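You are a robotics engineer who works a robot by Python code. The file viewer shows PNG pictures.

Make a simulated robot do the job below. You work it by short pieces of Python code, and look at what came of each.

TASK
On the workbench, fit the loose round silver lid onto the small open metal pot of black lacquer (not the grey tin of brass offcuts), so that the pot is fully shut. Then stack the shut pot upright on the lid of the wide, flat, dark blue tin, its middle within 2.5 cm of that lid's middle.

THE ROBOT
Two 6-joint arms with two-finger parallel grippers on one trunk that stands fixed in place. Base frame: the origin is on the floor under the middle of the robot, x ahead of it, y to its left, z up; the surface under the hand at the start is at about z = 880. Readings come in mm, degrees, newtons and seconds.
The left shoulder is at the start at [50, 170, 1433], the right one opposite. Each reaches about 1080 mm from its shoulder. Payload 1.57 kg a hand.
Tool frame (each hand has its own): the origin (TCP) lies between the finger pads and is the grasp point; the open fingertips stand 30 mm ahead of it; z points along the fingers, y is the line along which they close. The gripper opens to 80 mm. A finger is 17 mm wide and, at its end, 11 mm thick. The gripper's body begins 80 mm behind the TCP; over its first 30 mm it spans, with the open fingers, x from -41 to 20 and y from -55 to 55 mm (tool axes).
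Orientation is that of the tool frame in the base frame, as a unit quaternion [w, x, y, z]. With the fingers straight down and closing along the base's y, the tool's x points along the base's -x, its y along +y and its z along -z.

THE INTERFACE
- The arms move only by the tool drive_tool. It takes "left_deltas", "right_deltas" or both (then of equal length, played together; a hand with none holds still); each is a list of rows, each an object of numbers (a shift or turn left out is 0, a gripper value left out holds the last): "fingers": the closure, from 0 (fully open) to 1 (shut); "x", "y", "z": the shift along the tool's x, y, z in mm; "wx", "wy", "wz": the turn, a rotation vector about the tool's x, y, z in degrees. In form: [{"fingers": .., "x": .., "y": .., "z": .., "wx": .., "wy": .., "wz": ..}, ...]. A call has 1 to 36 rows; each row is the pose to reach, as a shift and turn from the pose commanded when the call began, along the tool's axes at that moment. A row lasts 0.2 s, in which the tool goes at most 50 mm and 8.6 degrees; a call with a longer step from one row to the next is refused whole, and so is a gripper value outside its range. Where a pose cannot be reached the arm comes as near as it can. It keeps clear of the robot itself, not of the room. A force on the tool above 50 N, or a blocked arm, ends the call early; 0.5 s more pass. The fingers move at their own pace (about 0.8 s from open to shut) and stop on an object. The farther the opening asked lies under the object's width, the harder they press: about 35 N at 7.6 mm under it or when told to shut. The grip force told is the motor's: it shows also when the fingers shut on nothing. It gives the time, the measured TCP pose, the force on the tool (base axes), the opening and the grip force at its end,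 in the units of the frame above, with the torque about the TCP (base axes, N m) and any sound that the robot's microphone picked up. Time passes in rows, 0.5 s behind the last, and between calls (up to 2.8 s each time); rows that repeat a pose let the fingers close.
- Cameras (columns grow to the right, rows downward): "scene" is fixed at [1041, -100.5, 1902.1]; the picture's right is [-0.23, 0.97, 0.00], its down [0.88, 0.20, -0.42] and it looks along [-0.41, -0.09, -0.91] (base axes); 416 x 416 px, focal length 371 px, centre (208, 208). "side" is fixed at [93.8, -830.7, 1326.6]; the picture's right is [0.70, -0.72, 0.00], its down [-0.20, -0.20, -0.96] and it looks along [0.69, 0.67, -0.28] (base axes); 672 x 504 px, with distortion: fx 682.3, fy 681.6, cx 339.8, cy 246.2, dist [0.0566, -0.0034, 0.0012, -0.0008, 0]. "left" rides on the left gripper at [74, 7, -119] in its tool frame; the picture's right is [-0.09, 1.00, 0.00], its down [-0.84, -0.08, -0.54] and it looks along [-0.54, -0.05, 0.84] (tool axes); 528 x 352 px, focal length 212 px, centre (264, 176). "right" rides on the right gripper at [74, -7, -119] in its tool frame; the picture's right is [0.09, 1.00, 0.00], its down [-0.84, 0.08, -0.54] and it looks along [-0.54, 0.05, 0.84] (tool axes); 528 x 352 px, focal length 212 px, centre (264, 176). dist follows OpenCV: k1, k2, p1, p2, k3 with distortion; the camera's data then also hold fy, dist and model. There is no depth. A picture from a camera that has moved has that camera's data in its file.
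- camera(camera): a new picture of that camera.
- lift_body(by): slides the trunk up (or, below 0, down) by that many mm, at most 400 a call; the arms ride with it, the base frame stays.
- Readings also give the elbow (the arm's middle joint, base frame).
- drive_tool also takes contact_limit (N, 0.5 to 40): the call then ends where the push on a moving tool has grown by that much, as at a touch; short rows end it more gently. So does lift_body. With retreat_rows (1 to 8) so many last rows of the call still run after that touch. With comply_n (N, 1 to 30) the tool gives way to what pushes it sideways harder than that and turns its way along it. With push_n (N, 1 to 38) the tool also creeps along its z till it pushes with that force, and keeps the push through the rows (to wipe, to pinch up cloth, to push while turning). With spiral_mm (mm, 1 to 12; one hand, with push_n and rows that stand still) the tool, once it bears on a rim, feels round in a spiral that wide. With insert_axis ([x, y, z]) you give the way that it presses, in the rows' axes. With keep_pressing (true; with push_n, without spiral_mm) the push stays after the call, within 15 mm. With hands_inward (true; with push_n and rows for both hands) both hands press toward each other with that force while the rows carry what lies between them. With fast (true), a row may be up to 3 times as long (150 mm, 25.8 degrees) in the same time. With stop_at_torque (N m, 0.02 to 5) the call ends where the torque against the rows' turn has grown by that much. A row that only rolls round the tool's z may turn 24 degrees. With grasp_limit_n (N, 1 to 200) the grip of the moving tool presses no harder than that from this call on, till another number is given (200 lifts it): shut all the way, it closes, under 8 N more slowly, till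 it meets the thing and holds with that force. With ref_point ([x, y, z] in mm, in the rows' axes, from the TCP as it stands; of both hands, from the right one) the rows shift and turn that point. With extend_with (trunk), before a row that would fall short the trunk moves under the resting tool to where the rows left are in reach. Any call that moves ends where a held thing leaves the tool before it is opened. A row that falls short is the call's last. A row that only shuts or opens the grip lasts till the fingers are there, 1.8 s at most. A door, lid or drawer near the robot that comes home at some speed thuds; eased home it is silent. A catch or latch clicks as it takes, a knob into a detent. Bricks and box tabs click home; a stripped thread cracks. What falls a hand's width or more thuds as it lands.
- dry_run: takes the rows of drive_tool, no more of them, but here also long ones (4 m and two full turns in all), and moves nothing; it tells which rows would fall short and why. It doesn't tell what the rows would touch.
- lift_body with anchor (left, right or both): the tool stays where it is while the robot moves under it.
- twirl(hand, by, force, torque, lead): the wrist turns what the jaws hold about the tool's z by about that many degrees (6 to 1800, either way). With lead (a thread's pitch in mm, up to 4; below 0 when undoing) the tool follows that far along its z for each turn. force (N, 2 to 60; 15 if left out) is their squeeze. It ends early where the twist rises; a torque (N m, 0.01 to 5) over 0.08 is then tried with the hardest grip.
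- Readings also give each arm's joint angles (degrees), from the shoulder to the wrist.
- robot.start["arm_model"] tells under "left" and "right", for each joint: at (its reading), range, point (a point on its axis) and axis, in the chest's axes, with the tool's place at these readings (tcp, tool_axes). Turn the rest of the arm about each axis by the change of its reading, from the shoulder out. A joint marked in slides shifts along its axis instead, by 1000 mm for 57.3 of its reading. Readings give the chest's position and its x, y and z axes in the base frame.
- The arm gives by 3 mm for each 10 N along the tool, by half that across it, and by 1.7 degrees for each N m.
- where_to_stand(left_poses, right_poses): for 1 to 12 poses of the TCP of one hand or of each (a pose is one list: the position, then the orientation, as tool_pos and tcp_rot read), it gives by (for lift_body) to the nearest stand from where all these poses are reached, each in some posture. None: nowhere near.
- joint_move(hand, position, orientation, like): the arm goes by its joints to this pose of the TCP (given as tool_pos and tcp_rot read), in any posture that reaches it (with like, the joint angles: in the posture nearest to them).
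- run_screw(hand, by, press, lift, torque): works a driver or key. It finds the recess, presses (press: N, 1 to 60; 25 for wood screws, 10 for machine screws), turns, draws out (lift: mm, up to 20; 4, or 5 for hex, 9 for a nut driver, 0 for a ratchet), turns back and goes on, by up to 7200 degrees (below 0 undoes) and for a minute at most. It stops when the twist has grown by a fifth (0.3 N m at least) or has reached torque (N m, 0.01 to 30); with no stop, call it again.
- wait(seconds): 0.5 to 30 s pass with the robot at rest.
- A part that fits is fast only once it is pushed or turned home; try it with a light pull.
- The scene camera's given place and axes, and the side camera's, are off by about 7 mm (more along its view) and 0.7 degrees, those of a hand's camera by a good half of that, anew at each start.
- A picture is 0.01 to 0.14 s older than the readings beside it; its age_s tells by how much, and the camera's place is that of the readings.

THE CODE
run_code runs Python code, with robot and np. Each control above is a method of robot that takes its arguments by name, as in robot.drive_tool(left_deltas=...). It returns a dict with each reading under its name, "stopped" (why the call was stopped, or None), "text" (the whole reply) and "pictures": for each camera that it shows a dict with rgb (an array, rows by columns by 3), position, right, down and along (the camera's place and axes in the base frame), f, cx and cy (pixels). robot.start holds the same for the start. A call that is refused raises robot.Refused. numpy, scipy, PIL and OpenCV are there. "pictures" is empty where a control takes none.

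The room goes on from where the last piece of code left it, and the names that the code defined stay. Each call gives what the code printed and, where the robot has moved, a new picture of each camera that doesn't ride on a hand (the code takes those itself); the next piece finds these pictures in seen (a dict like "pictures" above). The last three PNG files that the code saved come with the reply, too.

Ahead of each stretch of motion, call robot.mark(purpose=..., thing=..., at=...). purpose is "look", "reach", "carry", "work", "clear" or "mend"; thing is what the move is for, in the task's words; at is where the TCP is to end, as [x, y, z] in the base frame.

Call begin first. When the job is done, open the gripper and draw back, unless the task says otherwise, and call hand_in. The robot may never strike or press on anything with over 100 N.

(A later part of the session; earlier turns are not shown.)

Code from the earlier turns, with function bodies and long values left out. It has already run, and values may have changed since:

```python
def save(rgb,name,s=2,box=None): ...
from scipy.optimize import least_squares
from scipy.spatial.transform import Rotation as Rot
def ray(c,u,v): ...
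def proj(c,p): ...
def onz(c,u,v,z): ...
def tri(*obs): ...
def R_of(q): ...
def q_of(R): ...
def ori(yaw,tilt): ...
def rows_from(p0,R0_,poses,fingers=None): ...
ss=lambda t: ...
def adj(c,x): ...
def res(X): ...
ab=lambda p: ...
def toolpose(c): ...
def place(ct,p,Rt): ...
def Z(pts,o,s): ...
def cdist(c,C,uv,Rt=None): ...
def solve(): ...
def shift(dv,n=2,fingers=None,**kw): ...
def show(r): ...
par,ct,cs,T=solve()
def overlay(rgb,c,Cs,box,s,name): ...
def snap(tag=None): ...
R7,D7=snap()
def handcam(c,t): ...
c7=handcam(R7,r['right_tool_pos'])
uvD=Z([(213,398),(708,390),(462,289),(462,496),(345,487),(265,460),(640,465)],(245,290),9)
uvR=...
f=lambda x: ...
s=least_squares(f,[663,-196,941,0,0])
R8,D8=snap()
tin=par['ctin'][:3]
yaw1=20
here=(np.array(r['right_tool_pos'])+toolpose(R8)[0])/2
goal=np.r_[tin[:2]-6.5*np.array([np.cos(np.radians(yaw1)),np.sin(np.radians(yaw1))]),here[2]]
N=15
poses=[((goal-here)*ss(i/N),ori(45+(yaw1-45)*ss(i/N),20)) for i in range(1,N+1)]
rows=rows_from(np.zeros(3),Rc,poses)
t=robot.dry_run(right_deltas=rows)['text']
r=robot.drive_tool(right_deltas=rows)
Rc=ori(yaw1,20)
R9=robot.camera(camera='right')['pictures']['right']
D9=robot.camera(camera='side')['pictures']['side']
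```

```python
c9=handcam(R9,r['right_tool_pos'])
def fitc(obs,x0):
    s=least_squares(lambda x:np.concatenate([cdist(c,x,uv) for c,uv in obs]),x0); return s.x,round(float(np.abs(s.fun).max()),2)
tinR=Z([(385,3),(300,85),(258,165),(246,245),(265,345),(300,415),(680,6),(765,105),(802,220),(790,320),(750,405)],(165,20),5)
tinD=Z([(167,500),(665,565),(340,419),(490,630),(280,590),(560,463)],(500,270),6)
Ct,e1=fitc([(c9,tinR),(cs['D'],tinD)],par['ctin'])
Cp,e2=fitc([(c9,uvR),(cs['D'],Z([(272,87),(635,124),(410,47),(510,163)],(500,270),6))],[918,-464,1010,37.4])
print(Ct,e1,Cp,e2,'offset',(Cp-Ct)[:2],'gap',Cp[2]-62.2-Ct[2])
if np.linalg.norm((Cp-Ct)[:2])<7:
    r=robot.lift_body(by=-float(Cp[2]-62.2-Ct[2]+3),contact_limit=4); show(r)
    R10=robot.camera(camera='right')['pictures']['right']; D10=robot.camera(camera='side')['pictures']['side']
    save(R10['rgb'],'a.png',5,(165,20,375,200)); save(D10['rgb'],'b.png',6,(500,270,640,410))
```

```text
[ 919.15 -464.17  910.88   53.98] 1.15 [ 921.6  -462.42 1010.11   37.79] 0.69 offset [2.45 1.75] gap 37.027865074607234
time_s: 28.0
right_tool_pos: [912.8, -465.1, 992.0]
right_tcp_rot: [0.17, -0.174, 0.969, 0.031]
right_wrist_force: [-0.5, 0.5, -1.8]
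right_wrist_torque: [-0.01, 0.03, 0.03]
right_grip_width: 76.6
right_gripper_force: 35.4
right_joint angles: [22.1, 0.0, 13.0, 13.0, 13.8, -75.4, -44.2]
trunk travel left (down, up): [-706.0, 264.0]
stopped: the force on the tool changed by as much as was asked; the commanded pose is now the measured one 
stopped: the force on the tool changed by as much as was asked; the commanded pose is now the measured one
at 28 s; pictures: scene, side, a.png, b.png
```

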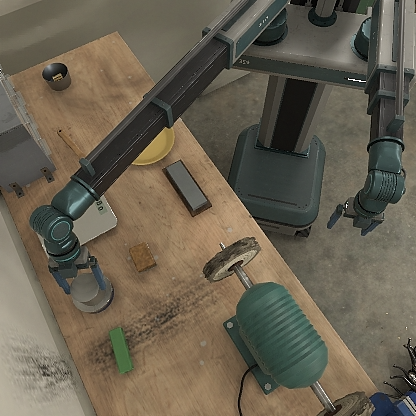

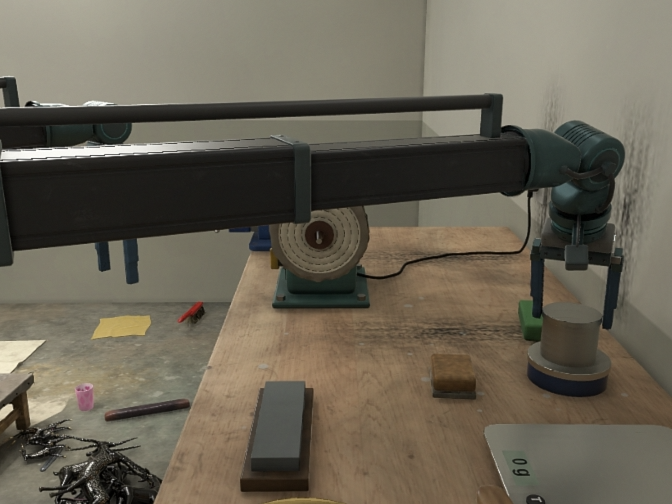

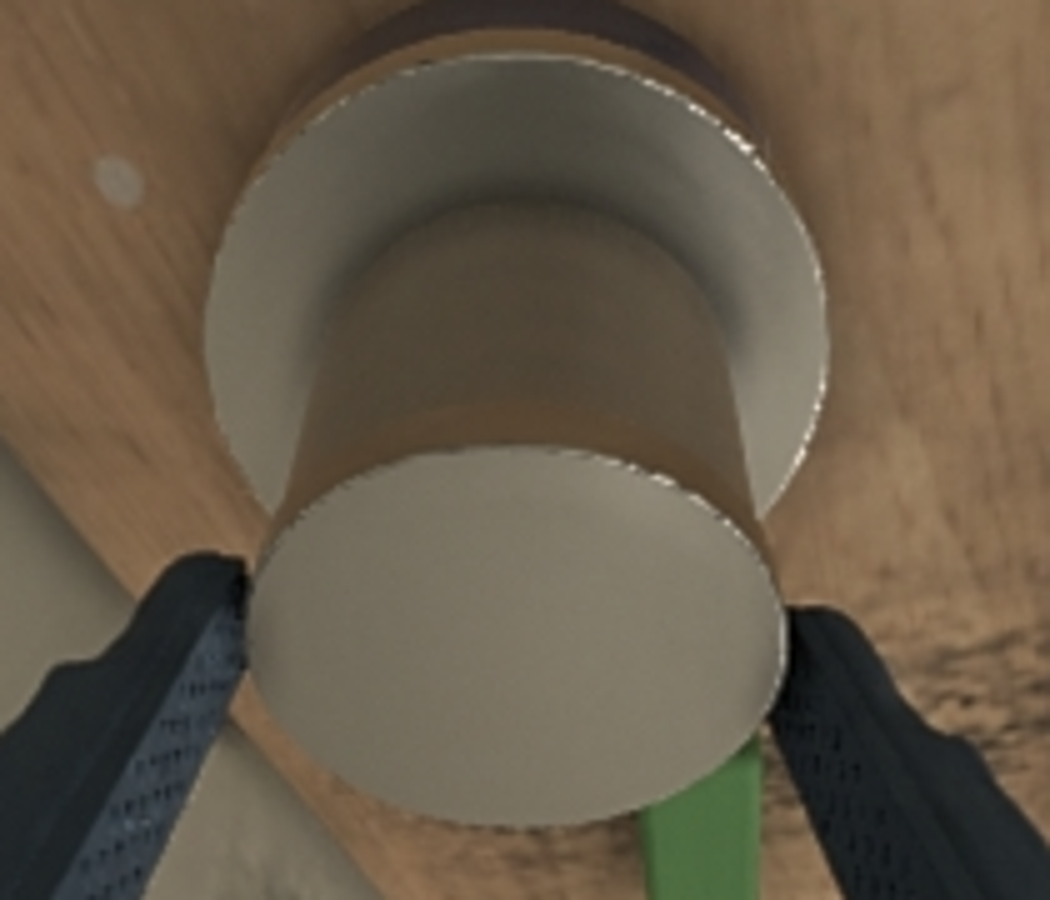

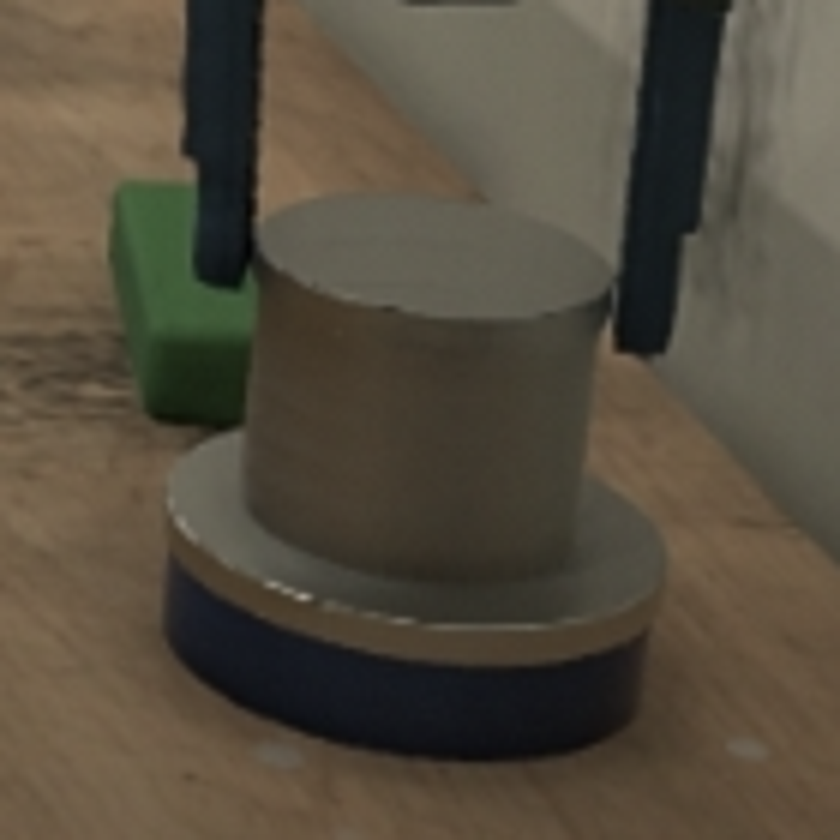

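```python
try:
    r=robot.lift_body(by=-2); show(r)
except robot.Refused as e: print('refused',e)
robot.mark(purpose='clear',thing='shut pot of black lacquer',at=[913,-465.5,1130])
r=robot.drive_tool(right_deltas=[dict(fingers=0)]); show(r)
assert r['right_grip_width']>79
r=robot.lift_body(by=140); show(r)
R11=robot.camera(camera='right')['pictures']['right']; D11=robot.camera(camera='side')['pictures']['side']; S11=robot.camera(camera='scene')['pictures']['scene']
save(R11['rgb'],'a.png',2); save(D11['rgb'],'b.png',6,(500,270,640,410)); save(S11['rgb'],'c.png',3)
```

```text
time_s: 28.6
right_tool_pos: [912.5, -465.1, 991.7]
right_tcp_rot: [0.172, -0.174, 0.969, 0.031]
right_wrist_force: [-0.1, 0.9, 3.5]
right_wrist_torque: [0.06, -0.08, 0.0]
right_grip_width: 76.6
right_gripper_force: 35.3
right_joint angles: [22.1, 0.0, 13.0, 13.0, 13.9, -75.3, -44.2]
trunk travel left (down, up): [-704.0, 266.0] 
stopped: None
time_s: 29.7
right_tool_pos: [911.7, -466.2, 991.2]
right_tcp_rot: [0.171, -0.172, 0.97, 0.031]
right_wrist_force: [0.5, 0.9, 0.1]
right_mean force: [0.24, 0.55, 2.49]
right_wrist_torque: [0.01, 0.0, -0.01]
right_grip_width: 80.0
right_gripper_force: 0.1
right_joint angles: [22.2, 0.0, 13.0, 13.0, 14.0, -75.3, -44.3]
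trunk travel left (down, up): [-705.0, 265.0] 
stopped: None
time_s: 31.9
right_tool_pos: [912.5, -466.0, 1130.8]
right_tcp_rot: [0.171, -0.173, 0.969, 0.032]
right_wrist_force: [-0.3, -0.8, 1.0]
right_wrist_torque: [0.0, 0.02, 0.0]
right_grip_width: 80.0
right_gripper_force: 0.1
right_joint angles: [22.1, 0.0, 13.0, 13.0, 13.9, -75.4, -44.2]
trunk travel left (down, up): [-845.0, 125.0] 
stopped: None
at 32 s; pictures: scene, side, a.png, b.png, c.png
```

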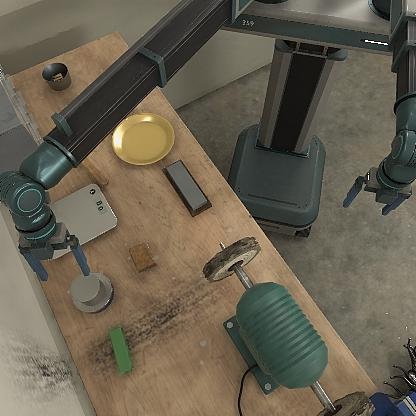

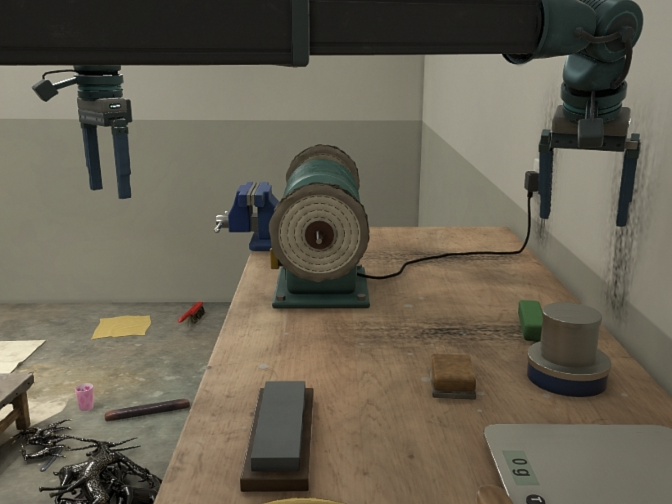

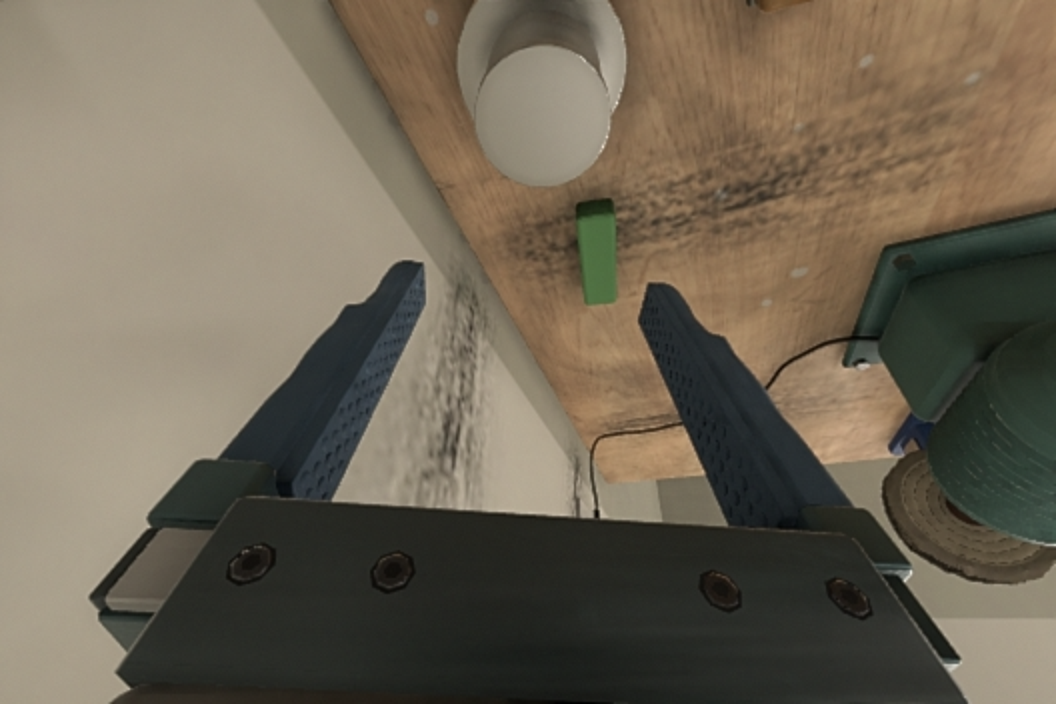

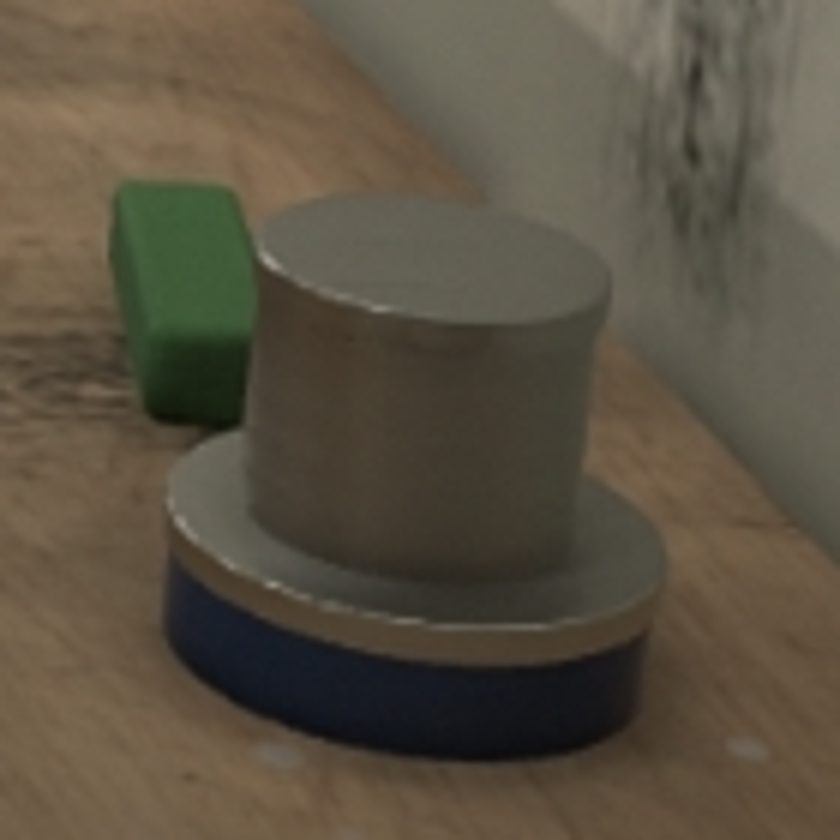

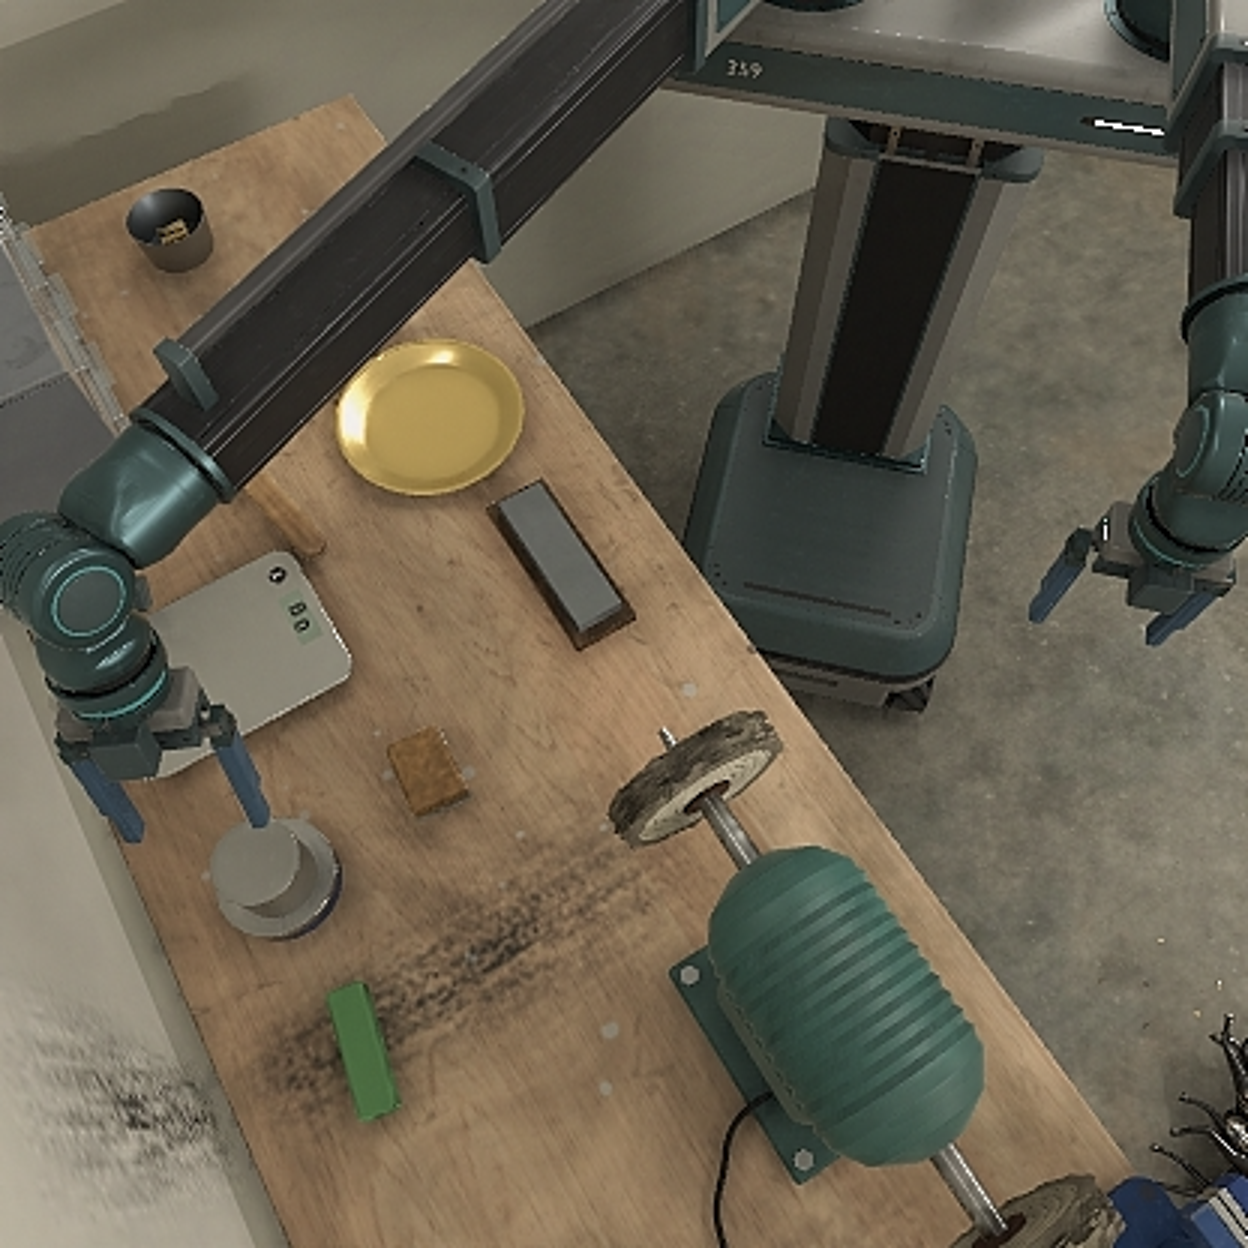

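```python
c11=handcam(R11,r['right_tool_pos'])
Cp,e=fitc([(c11,Z([(475,113),(610,113),(543,45),(543,186)],(0,0),2)),(cs['D'],Z([(255,240),(612,280),(390,194),(495,325),(340,302)],(500,270),6))],[920,-463,973,37.4])
print(Cp,e,'offset',(Cp-Ct)[:2],'height over tin',Cp[2]-Ct[2])
```

```text
[ 919.26 -462.44  973.73   37.22] 0.39 offset [0.12 1.73] height over tin 62.8444033462996
at 32 s; pictures: none, as the robot has not moved
```

Request:
hand_in()

```text
Handed in.
```

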